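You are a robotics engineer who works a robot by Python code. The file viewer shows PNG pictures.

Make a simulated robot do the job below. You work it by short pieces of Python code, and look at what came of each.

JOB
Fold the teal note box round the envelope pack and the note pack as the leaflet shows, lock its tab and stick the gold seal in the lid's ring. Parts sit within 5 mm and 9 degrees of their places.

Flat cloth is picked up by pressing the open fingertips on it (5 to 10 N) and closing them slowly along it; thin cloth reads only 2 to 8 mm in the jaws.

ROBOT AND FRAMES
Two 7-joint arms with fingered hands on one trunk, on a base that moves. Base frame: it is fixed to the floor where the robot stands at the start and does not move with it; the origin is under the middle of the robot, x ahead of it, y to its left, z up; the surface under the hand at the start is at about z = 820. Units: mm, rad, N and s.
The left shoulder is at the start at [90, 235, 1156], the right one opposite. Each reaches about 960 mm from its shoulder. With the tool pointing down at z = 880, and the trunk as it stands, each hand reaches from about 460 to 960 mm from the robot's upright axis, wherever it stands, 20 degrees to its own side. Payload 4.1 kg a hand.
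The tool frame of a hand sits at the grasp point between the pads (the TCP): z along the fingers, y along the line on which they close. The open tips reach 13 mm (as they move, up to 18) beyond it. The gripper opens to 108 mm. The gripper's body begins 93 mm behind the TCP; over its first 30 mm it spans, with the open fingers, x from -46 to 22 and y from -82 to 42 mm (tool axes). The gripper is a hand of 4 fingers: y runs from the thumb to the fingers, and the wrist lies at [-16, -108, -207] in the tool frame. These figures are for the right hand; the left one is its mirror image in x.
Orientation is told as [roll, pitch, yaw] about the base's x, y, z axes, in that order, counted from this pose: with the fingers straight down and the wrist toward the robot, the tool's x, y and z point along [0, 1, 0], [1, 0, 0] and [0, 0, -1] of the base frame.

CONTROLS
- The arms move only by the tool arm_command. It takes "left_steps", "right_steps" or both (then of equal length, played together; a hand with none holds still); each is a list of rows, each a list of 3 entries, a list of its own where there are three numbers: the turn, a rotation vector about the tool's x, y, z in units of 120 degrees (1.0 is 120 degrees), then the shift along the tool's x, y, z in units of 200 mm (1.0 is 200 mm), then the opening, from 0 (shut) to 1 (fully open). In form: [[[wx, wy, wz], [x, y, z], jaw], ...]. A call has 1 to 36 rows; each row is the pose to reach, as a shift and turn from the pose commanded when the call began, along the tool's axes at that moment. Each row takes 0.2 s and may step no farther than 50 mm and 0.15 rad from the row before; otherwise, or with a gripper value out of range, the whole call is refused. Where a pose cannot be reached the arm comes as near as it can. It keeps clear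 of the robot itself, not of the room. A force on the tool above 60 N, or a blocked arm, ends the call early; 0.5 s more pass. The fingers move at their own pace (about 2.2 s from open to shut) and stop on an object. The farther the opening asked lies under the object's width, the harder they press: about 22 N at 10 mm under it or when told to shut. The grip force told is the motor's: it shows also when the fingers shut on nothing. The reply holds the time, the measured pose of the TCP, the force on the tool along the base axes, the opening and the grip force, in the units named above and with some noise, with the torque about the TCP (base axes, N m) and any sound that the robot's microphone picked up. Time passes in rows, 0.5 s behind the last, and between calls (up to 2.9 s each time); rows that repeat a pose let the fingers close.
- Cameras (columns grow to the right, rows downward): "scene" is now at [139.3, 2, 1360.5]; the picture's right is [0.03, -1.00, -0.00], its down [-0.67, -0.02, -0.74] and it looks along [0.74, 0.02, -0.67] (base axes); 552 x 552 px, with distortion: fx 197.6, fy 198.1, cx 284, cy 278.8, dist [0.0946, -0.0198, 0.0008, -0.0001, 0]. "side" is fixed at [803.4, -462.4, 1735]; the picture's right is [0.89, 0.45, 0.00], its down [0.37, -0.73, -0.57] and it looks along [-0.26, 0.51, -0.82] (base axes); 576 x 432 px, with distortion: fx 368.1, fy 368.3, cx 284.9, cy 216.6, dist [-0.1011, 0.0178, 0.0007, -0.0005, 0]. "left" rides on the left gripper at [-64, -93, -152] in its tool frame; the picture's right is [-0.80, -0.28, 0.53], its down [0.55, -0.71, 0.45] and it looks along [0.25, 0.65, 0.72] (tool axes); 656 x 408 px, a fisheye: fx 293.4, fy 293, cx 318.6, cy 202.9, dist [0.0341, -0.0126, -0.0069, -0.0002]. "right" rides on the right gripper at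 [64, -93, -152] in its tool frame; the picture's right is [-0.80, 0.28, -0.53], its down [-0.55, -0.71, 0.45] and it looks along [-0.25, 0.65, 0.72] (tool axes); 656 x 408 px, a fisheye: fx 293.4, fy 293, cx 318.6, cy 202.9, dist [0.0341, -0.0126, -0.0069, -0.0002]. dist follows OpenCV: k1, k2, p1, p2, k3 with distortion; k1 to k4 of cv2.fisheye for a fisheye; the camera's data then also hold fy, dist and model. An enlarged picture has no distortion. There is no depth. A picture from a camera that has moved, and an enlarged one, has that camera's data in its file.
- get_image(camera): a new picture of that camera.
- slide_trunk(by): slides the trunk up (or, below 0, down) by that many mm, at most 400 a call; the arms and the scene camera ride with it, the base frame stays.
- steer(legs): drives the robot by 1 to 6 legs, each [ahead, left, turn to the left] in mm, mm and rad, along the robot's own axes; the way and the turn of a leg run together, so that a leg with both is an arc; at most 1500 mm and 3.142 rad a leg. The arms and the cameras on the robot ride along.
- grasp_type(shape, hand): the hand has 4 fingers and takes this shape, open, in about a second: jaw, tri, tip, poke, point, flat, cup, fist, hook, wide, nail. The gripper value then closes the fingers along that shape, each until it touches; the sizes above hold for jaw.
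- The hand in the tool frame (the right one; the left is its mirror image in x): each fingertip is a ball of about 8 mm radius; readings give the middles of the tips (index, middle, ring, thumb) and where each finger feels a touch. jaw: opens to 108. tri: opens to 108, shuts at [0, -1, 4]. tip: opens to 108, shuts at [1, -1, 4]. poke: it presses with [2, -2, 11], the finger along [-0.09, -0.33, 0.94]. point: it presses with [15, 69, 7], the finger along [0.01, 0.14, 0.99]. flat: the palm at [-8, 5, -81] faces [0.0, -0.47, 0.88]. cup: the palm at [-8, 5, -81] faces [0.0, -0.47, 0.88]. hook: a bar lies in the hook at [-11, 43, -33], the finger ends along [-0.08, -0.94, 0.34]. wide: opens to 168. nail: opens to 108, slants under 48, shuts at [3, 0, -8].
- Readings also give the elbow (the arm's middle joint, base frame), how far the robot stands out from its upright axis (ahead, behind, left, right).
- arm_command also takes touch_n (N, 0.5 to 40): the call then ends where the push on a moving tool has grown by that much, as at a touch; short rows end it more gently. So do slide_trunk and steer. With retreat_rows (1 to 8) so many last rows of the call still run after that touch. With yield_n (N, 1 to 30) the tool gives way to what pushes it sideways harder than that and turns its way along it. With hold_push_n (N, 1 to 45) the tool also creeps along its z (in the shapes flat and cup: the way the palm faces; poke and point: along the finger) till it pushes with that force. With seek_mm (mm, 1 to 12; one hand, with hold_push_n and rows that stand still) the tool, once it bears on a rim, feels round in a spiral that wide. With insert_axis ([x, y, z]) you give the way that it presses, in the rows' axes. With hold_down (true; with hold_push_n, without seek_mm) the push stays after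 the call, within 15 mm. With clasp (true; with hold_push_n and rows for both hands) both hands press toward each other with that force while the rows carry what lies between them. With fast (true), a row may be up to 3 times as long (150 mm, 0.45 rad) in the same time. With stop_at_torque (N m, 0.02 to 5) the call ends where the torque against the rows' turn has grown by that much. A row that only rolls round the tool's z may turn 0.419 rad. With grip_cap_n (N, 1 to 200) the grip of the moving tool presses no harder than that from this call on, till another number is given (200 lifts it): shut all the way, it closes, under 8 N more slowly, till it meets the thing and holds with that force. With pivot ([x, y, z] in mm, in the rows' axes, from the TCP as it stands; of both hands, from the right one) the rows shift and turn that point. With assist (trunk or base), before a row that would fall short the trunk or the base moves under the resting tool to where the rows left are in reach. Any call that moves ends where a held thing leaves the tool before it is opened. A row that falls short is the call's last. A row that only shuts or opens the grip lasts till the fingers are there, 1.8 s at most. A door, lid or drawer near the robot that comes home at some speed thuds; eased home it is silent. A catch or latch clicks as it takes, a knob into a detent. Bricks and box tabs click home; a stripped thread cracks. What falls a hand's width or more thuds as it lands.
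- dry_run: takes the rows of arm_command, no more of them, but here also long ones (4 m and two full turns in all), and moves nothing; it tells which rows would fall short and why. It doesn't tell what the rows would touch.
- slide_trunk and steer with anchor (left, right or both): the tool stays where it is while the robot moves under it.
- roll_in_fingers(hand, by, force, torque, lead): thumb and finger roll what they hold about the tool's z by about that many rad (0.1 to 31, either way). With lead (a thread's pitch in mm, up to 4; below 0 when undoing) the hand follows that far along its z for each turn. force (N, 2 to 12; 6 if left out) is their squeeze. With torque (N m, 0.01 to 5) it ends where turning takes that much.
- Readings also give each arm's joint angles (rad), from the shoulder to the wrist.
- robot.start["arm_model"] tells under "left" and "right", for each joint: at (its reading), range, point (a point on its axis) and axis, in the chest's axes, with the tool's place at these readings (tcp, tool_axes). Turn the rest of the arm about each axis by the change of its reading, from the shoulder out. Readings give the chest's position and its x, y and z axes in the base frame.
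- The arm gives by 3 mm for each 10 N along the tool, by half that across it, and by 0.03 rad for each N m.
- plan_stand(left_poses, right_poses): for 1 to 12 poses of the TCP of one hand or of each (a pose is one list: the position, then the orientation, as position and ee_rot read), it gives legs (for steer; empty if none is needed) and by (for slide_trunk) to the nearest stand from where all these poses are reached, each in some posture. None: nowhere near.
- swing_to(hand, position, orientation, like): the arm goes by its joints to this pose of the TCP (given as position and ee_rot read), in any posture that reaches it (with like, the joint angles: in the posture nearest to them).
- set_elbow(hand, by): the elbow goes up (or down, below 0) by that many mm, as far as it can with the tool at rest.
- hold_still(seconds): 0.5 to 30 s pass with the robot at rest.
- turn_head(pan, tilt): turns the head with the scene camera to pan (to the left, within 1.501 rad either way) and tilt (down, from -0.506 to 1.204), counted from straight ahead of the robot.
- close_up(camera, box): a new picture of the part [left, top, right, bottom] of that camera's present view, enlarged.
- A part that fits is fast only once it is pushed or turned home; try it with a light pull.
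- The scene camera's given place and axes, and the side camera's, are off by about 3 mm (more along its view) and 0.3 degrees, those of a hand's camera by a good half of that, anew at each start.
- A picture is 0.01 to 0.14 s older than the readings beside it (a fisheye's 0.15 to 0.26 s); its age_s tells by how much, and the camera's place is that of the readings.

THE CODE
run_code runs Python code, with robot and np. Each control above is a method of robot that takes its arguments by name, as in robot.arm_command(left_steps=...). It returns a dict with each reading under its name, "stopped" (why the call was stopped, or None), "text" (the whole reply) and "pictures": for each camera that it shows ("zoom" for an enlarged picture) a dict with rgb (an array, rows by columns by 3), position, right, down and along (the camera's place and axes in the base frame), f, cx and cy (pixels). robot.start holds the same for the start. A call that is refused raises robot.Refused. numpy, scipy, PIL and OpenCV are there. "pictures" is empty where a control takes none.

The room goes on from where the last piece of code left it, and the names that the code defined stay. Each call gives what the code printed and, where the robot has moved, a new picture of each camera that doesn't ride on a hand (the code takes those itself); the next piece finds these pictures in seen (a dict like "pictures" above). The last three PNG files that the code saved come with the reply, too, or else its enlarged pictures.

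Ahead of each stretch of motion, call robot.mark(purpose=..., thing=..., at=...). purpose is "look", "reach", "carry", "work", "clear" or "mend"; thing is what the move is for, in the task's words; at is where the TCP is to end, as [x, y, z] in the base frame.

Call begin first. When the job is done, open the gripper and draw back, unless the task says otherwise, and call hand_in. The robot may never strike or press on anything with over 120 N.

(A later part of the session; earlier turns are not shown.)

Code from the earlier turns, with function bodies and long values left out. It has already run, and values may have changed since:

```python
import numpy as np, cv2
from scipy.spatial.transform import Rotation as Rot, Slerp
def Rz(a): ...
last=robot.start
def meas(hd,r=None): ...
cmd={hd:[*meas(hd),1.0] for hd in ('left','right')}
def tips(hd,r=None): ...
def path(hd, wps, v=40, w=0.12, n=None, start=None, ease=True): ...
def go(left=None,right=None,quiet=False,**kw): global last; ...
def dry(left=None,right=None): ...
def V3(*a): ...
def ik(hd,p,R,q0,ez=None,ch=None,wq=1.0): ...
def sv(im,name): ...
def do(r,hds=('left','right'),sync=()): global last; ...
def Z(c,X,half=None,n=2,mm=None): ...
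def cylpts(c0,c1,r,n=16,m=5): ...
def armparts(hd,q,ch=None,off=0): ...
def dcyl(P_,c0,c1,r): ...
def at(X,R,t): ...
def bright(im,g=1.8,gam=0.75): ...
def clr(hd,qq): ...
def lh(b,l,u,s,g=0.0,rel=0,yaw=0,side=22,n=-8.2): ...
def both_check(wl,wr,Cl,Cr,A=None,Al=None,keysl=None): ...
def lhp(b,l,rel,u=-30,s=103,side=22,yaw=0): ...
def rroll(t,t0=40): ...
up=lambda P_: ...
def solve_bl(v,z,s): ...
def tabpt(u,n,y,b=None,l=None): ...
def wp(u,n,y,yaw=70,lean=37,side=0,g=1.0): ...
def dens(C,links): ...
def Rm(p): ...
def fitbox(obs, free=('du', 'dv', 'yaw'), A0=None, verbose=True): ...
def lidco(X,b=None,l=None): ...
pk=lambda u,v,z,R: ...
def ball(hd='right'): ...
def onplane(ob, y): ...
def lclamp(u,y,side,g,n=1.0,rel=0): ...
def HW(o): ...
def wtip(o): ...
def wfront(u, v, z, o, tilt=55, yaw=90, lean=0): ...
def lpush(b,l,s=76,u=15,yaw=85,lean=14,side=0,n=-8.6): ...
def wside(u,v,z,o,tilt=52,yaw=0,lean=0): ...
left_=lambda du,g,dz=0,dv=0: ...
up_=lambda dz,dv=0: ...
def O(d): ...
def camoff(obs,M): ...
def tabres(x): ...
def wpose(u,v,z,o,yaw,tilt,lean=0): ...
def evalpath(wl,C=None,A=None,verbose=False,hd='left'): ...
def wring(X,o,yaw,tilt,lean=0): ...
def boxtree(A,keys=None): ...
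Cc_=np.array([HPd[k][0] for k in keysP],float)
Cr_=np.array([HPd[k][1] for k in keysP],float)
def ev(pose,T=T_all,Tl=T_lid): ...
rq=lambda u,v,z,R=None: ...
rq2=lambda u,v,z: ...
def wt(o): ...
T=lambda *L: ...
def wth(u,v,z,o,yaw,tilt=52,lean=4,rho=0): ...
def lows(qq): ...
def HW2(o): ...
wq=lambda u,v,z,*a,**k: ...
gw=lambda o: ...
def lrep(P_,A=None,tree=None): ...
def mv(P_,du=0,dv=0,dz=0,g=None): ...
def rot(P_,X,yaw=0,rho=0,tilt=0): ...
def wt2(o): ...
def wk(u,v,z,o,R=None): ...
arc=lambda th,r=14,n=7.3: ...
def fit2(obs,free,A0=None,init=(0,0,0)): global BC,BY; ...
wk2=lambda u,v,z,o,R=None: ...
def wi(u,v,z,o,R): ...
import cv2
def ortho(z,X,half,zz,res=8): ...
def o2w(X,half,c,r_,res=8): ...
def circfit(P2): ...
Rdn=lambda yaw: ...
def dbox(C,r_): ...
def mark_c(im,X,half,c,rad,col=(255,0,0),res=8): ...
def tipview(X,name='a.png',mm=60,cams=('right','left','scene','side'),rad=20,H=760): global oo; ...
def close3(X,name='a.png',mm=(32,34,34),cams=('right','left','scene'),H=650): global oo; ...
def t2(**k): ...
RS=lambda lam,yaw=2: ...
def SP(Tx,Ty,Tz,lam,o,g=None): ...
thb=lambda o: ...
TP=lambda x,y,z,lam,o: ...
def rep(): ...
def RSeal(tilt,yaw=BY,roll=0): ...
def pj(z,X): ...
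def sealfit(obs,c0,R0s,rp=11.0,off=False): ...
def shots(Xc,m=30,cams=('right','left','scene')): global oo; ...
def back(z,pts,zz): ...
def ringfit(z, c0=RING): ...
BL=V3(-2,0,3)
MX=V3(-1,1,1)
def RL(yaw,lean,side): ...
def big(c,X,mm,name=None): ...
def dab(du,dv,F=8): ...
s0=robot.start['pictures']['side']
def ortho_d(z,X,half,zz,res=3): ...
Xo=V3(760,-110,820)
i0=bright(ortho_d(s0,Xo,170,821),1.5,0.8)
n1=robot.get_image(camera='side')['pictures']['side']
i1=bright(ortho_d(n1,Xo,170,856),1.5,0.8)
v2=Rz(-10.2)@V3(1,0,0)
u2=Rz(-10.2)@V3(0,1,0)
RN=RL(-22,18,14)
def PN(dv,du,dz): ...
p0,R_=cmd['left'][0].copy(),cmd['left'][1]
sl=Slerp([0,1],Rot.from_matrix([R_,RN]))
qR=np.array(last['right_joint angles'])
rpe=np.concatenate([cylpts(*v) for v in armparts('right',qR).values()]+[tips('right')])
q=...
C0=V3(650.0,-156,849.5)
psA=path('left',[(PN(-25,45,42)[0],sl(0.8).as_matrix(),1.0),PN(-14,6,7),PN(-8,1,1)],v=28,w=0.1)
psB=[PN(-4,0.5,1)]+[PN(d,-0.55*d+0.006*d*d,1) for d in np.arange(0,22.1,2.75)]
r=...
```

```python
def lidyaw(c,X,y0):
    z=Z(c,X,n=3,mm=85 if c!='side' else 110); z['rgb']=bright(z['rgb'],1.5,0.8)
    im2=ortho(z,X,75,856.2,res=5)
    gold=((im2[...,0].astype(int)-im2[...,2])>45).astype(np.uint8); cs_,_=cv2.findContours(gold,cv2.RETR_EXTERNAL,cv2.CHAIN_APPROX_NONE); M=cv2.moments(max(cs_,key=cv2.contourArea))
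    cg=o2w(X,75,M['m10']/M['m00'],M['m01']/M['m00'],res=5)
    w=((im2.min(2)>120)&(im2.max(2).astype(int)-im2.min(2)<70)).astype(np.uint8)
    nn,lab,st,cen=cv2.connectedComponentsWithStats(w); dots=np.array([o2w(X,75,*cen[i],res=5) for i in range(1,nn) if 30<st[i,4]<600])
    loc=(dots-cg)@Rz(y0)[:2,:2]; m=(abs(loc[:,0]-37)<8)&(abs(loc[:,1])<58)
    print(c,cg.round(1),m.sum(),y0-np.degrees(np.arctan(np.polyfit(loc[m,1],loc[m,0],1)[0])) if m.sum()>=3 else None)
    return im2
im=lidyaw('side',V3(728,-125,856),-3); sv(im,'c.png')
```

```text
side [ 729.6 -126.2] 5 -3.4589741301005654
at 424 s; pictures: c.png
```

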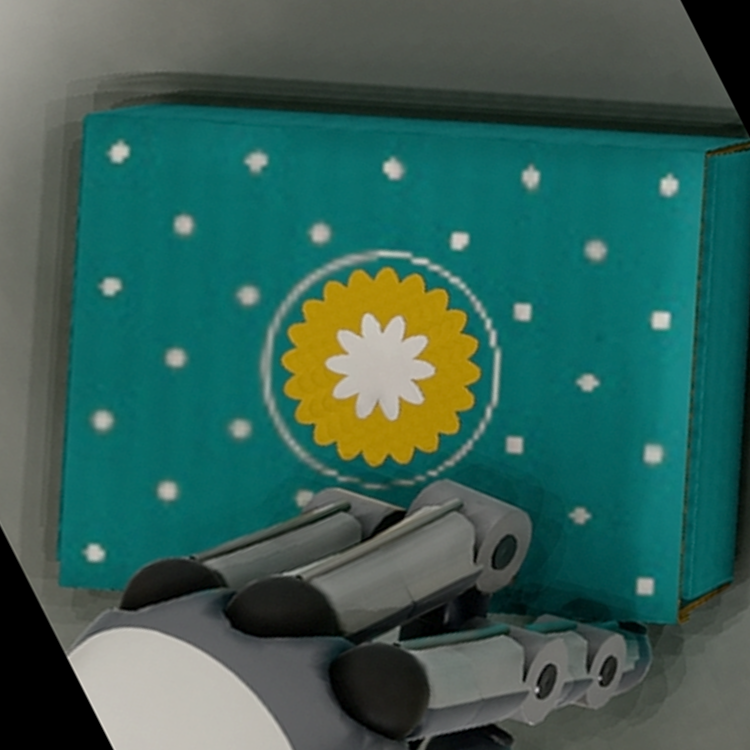

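```python
p0,R_=cmd['left'][0].copy(),cmd['left'][1]
pLe=V3(570,0,965); RLe=RL(-5,5,22); sl=Slerp([0,1],Rot.from_matrix([R_,RLe]))
ps=path('left',[(p0+V3(-16,1,3),R_,1.0),(p0+V3(-45,35,48),sl(0.3).as_matrix(),1.0),(pLe,RLe,1.0)],v=30,w=0.1)
robot.mark(purpose='clear',thing='note box',at=pLe.tolist())
r=go(left=ps)
r=do(robot.grasp_type(shape='jaw',hand='left')); print(tips('left'),tips('right'))
SC2=V3(729.3,-126.2,856.2)
close3(SC2-V3(0,0,15),'a.png',mm=(95,80,80,105),cams=('right','left','scene','side'),H=760)
for c in ('right','left','side'):
    zs=Z(c,SC2,n=3,mm=32 if c!='side' else 42); zs['rgb']=bright(zs['rgb'],1.5,0.8)
    cr,n,cf=ringfit(zs,SC2); cr,n,cf=ringfit(zs,V3(*cr,SC2[2]))
    im=ortho(zs,SC2,30,SC2[2]+0.7).astype(int); gold=((im[...,0]-im[...,2])>45).astype(np.uint8)
    cs_,_=cv2.findContours(gold,cv2.RETR_EXTERNAL,cv2.CHAIN_APPROX_NONE); M=cv2.moments(max(cs_,key=cv2.contourArea)); cg=o2w(SC2,30,M['m10']/M['m00'],M['m01']/M['m00'])
    print(c,'seal-ring',(cg-cr).round(2)); lidyaw(c,SC2,-3.5)
z=Z('left',SC2+V3(-46,3,-15),n=3,mm=40); sv(cv2.resize(bright(z['rgb'],1.4,0.8),None,fx=1.5,fy=1.5),'b.png')
```

```text
t 426.1 stopped: None
left p [571.8, 0.5, 961.8] rpy [-21.8  -4.4  -3.4] F [0.2, -0.3, -0.3] open 0.1 grip 0.0 elb [405.1, 346.6, 1370.9]
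   tips [[-2.9, 0.1, 2.4], [9.1, -3.5, -51.2], [27.8, -8.2, -58.6], [-5.9, -4.5, -44.2]] err [ 1.8  0.5 -3.2] 0.48 q [2.126, 1.052, -2.496, 2.519, 0.016, -0.721, 2.73]
  > left joints allow a turn about the tool's z of: [6.283, 0.0]
t 427.0 stopped: None
left p [571.8, 0.5, 962.0] rpy [-21.7  -4.2  -3.5] F [1.1, 0.1, -0.4] open 104.9 grip 0.1 elb [406.1, 344.2, 1369.0]
   tips [[-6.9, 57.5, 4.8], [9.6, 57.8, 5.3], [29.1, 56.5, 1.5], [7.4, -58.7, 2.9]] err [ 1.8  0.5 -3. ] 0.67 q [2.128, 1.051, -2.498, 2.519, 0.017, -0.719, 2.726]
right p [691.2, -285.8, 947.4] rpy [ 0.1  8.4 -5.3] F [-0.6, -0.2, 0.0] open 103.0 grip 0.0 elb [470.7, -599.9, 1238.1]
   tips [[0.2, 60.4, 4.0], [-9.6, -4.3, -51.4], [-27.3, -6.5, -60.4], [-6.5, -60.3, 2.3]] err [ 1.2 -0.8 -2.6] 0.48 q [1.548, 1.276, -1.597, 2.311, 1.075, -1.258, 1.669]
[[628.68 -11.17 964.34]
 [630.38   3.9  957.83]
 [630.55  23.45 954.08]
 [514.12   9.84 952.25]] [[ 750.14 -291.03  934.66]
 [ 693.52 -295.76  998.86]
 [ 691.02 -313.32 1008.05]
 [ 630.86 -286.76  953.88]]
right seal-ring [ 0.57 -0.19]
right [ 729.7 -125.8] 5 -3.55360367574417
left seal-ring [0.38 0.05]
left [ 728.  -124.2] 5 -3.4741899872638746
side seal-ring [ 0.69 -0.19]
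side [ 729.6 -126.2] 5 -3.4584950116684094
at 427 s; pictures: scene, side, a.png, b.png
```

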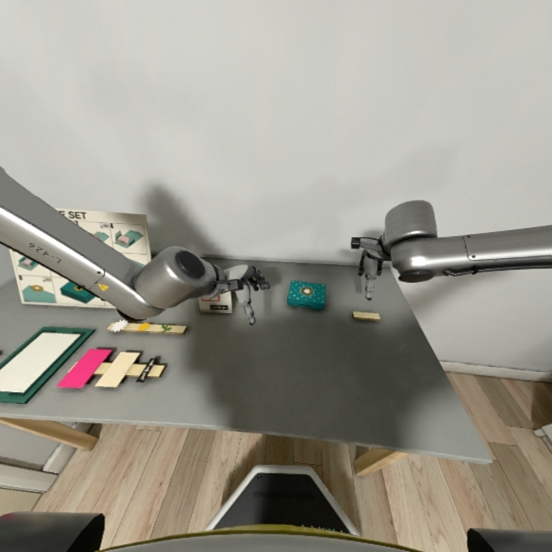

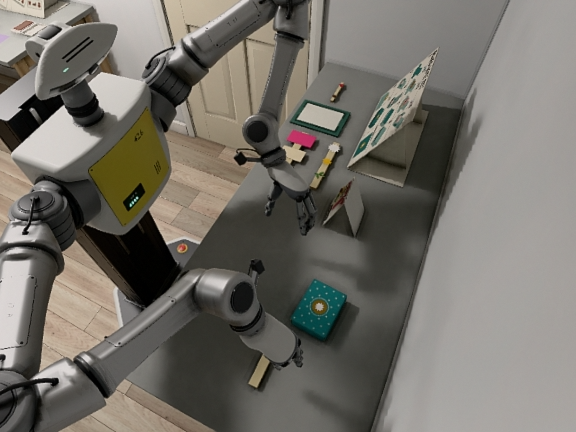

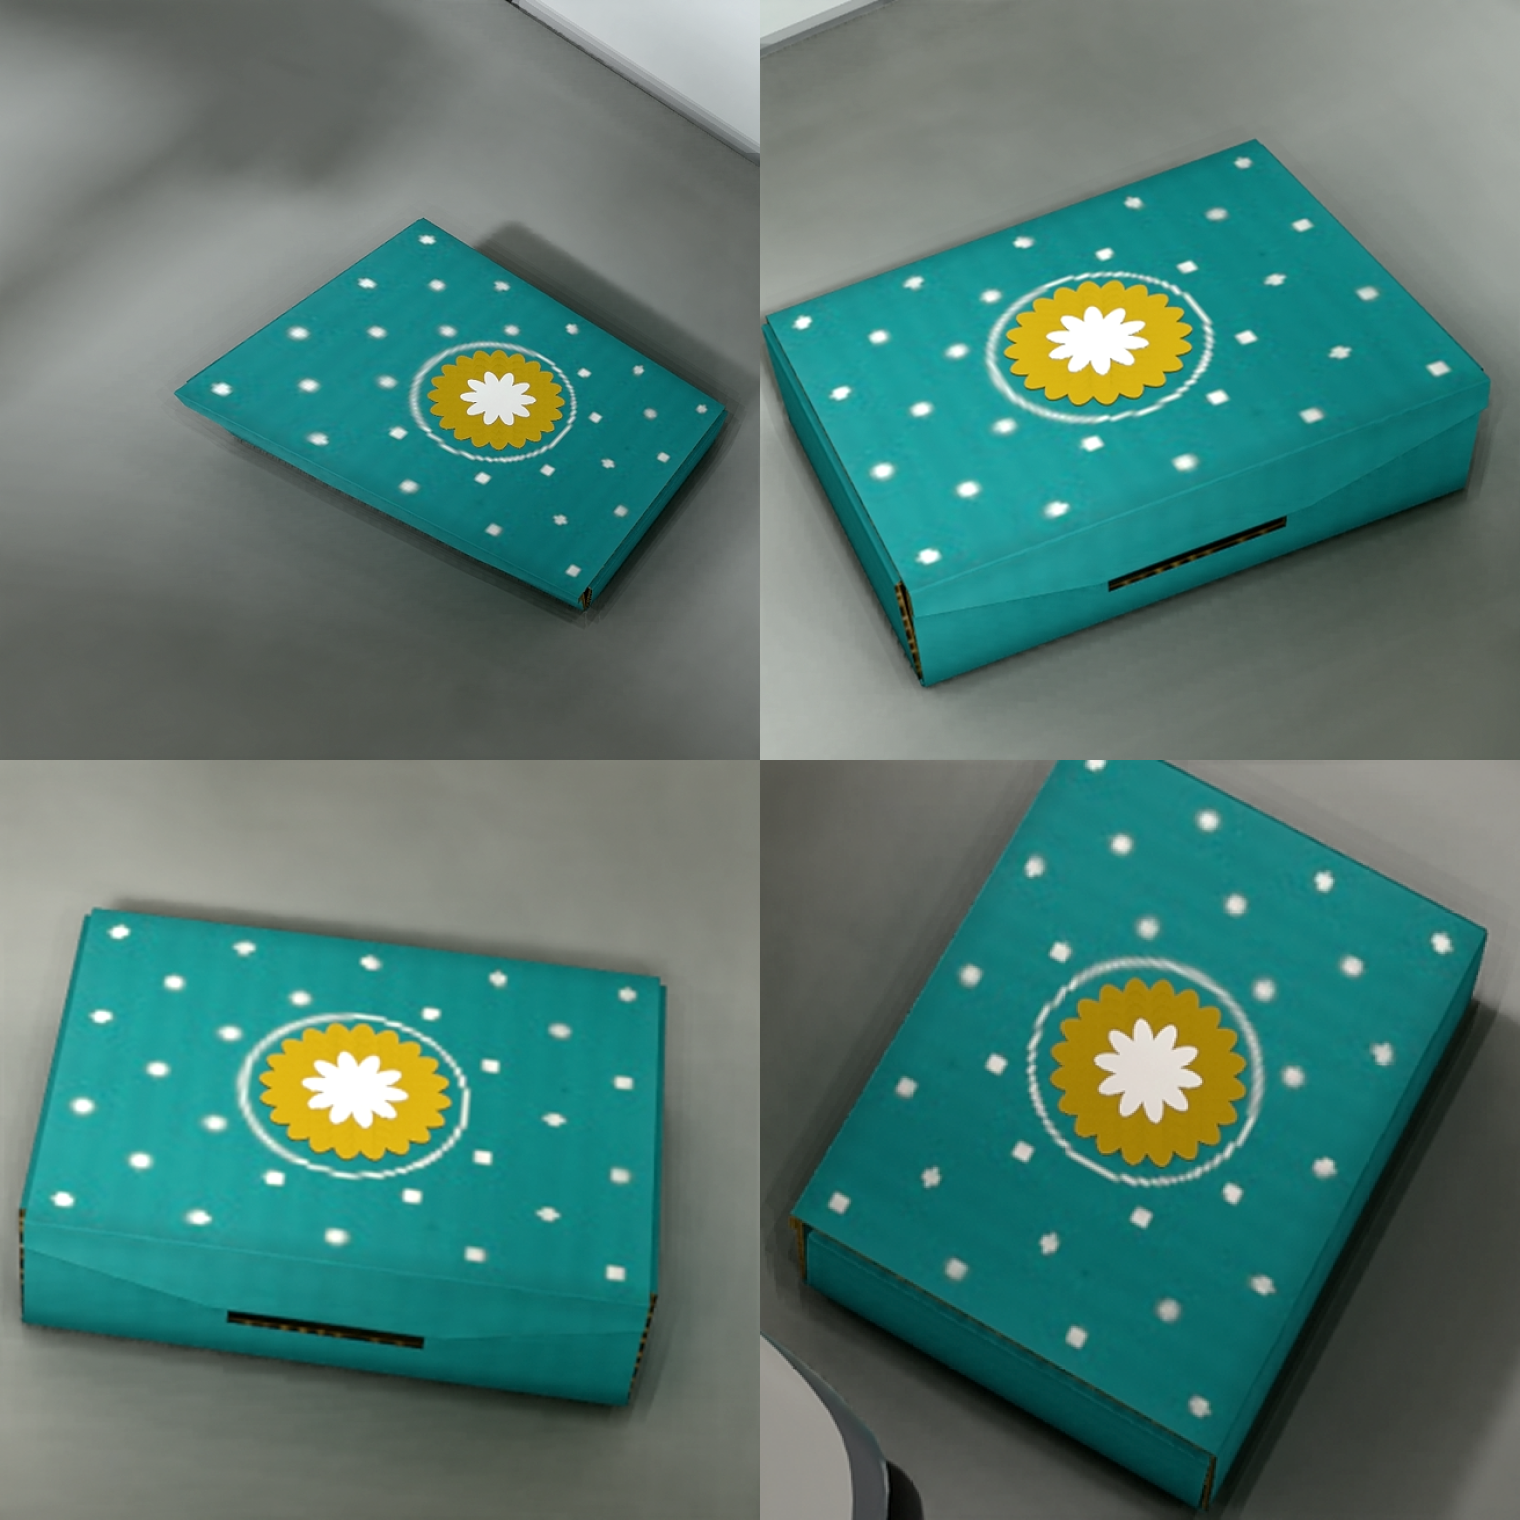

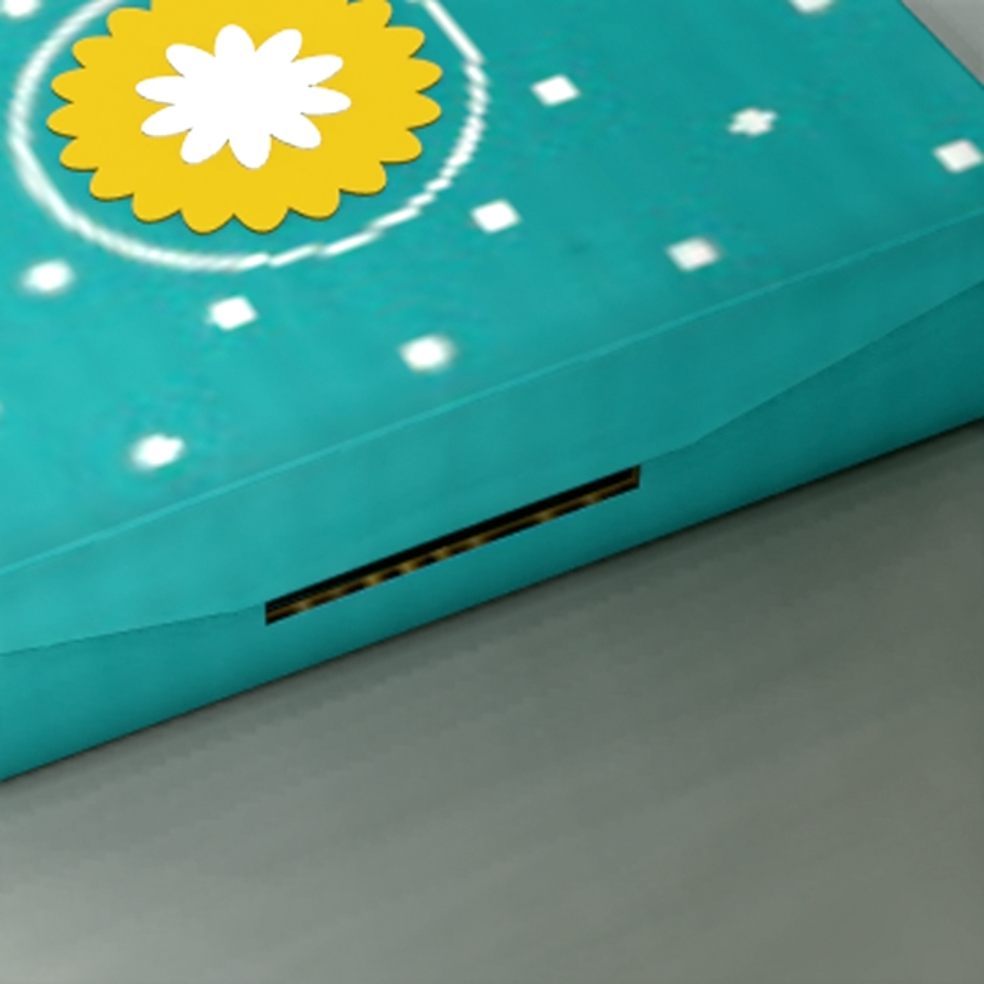

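Request:
hand_in()

```text
Handed in.
```

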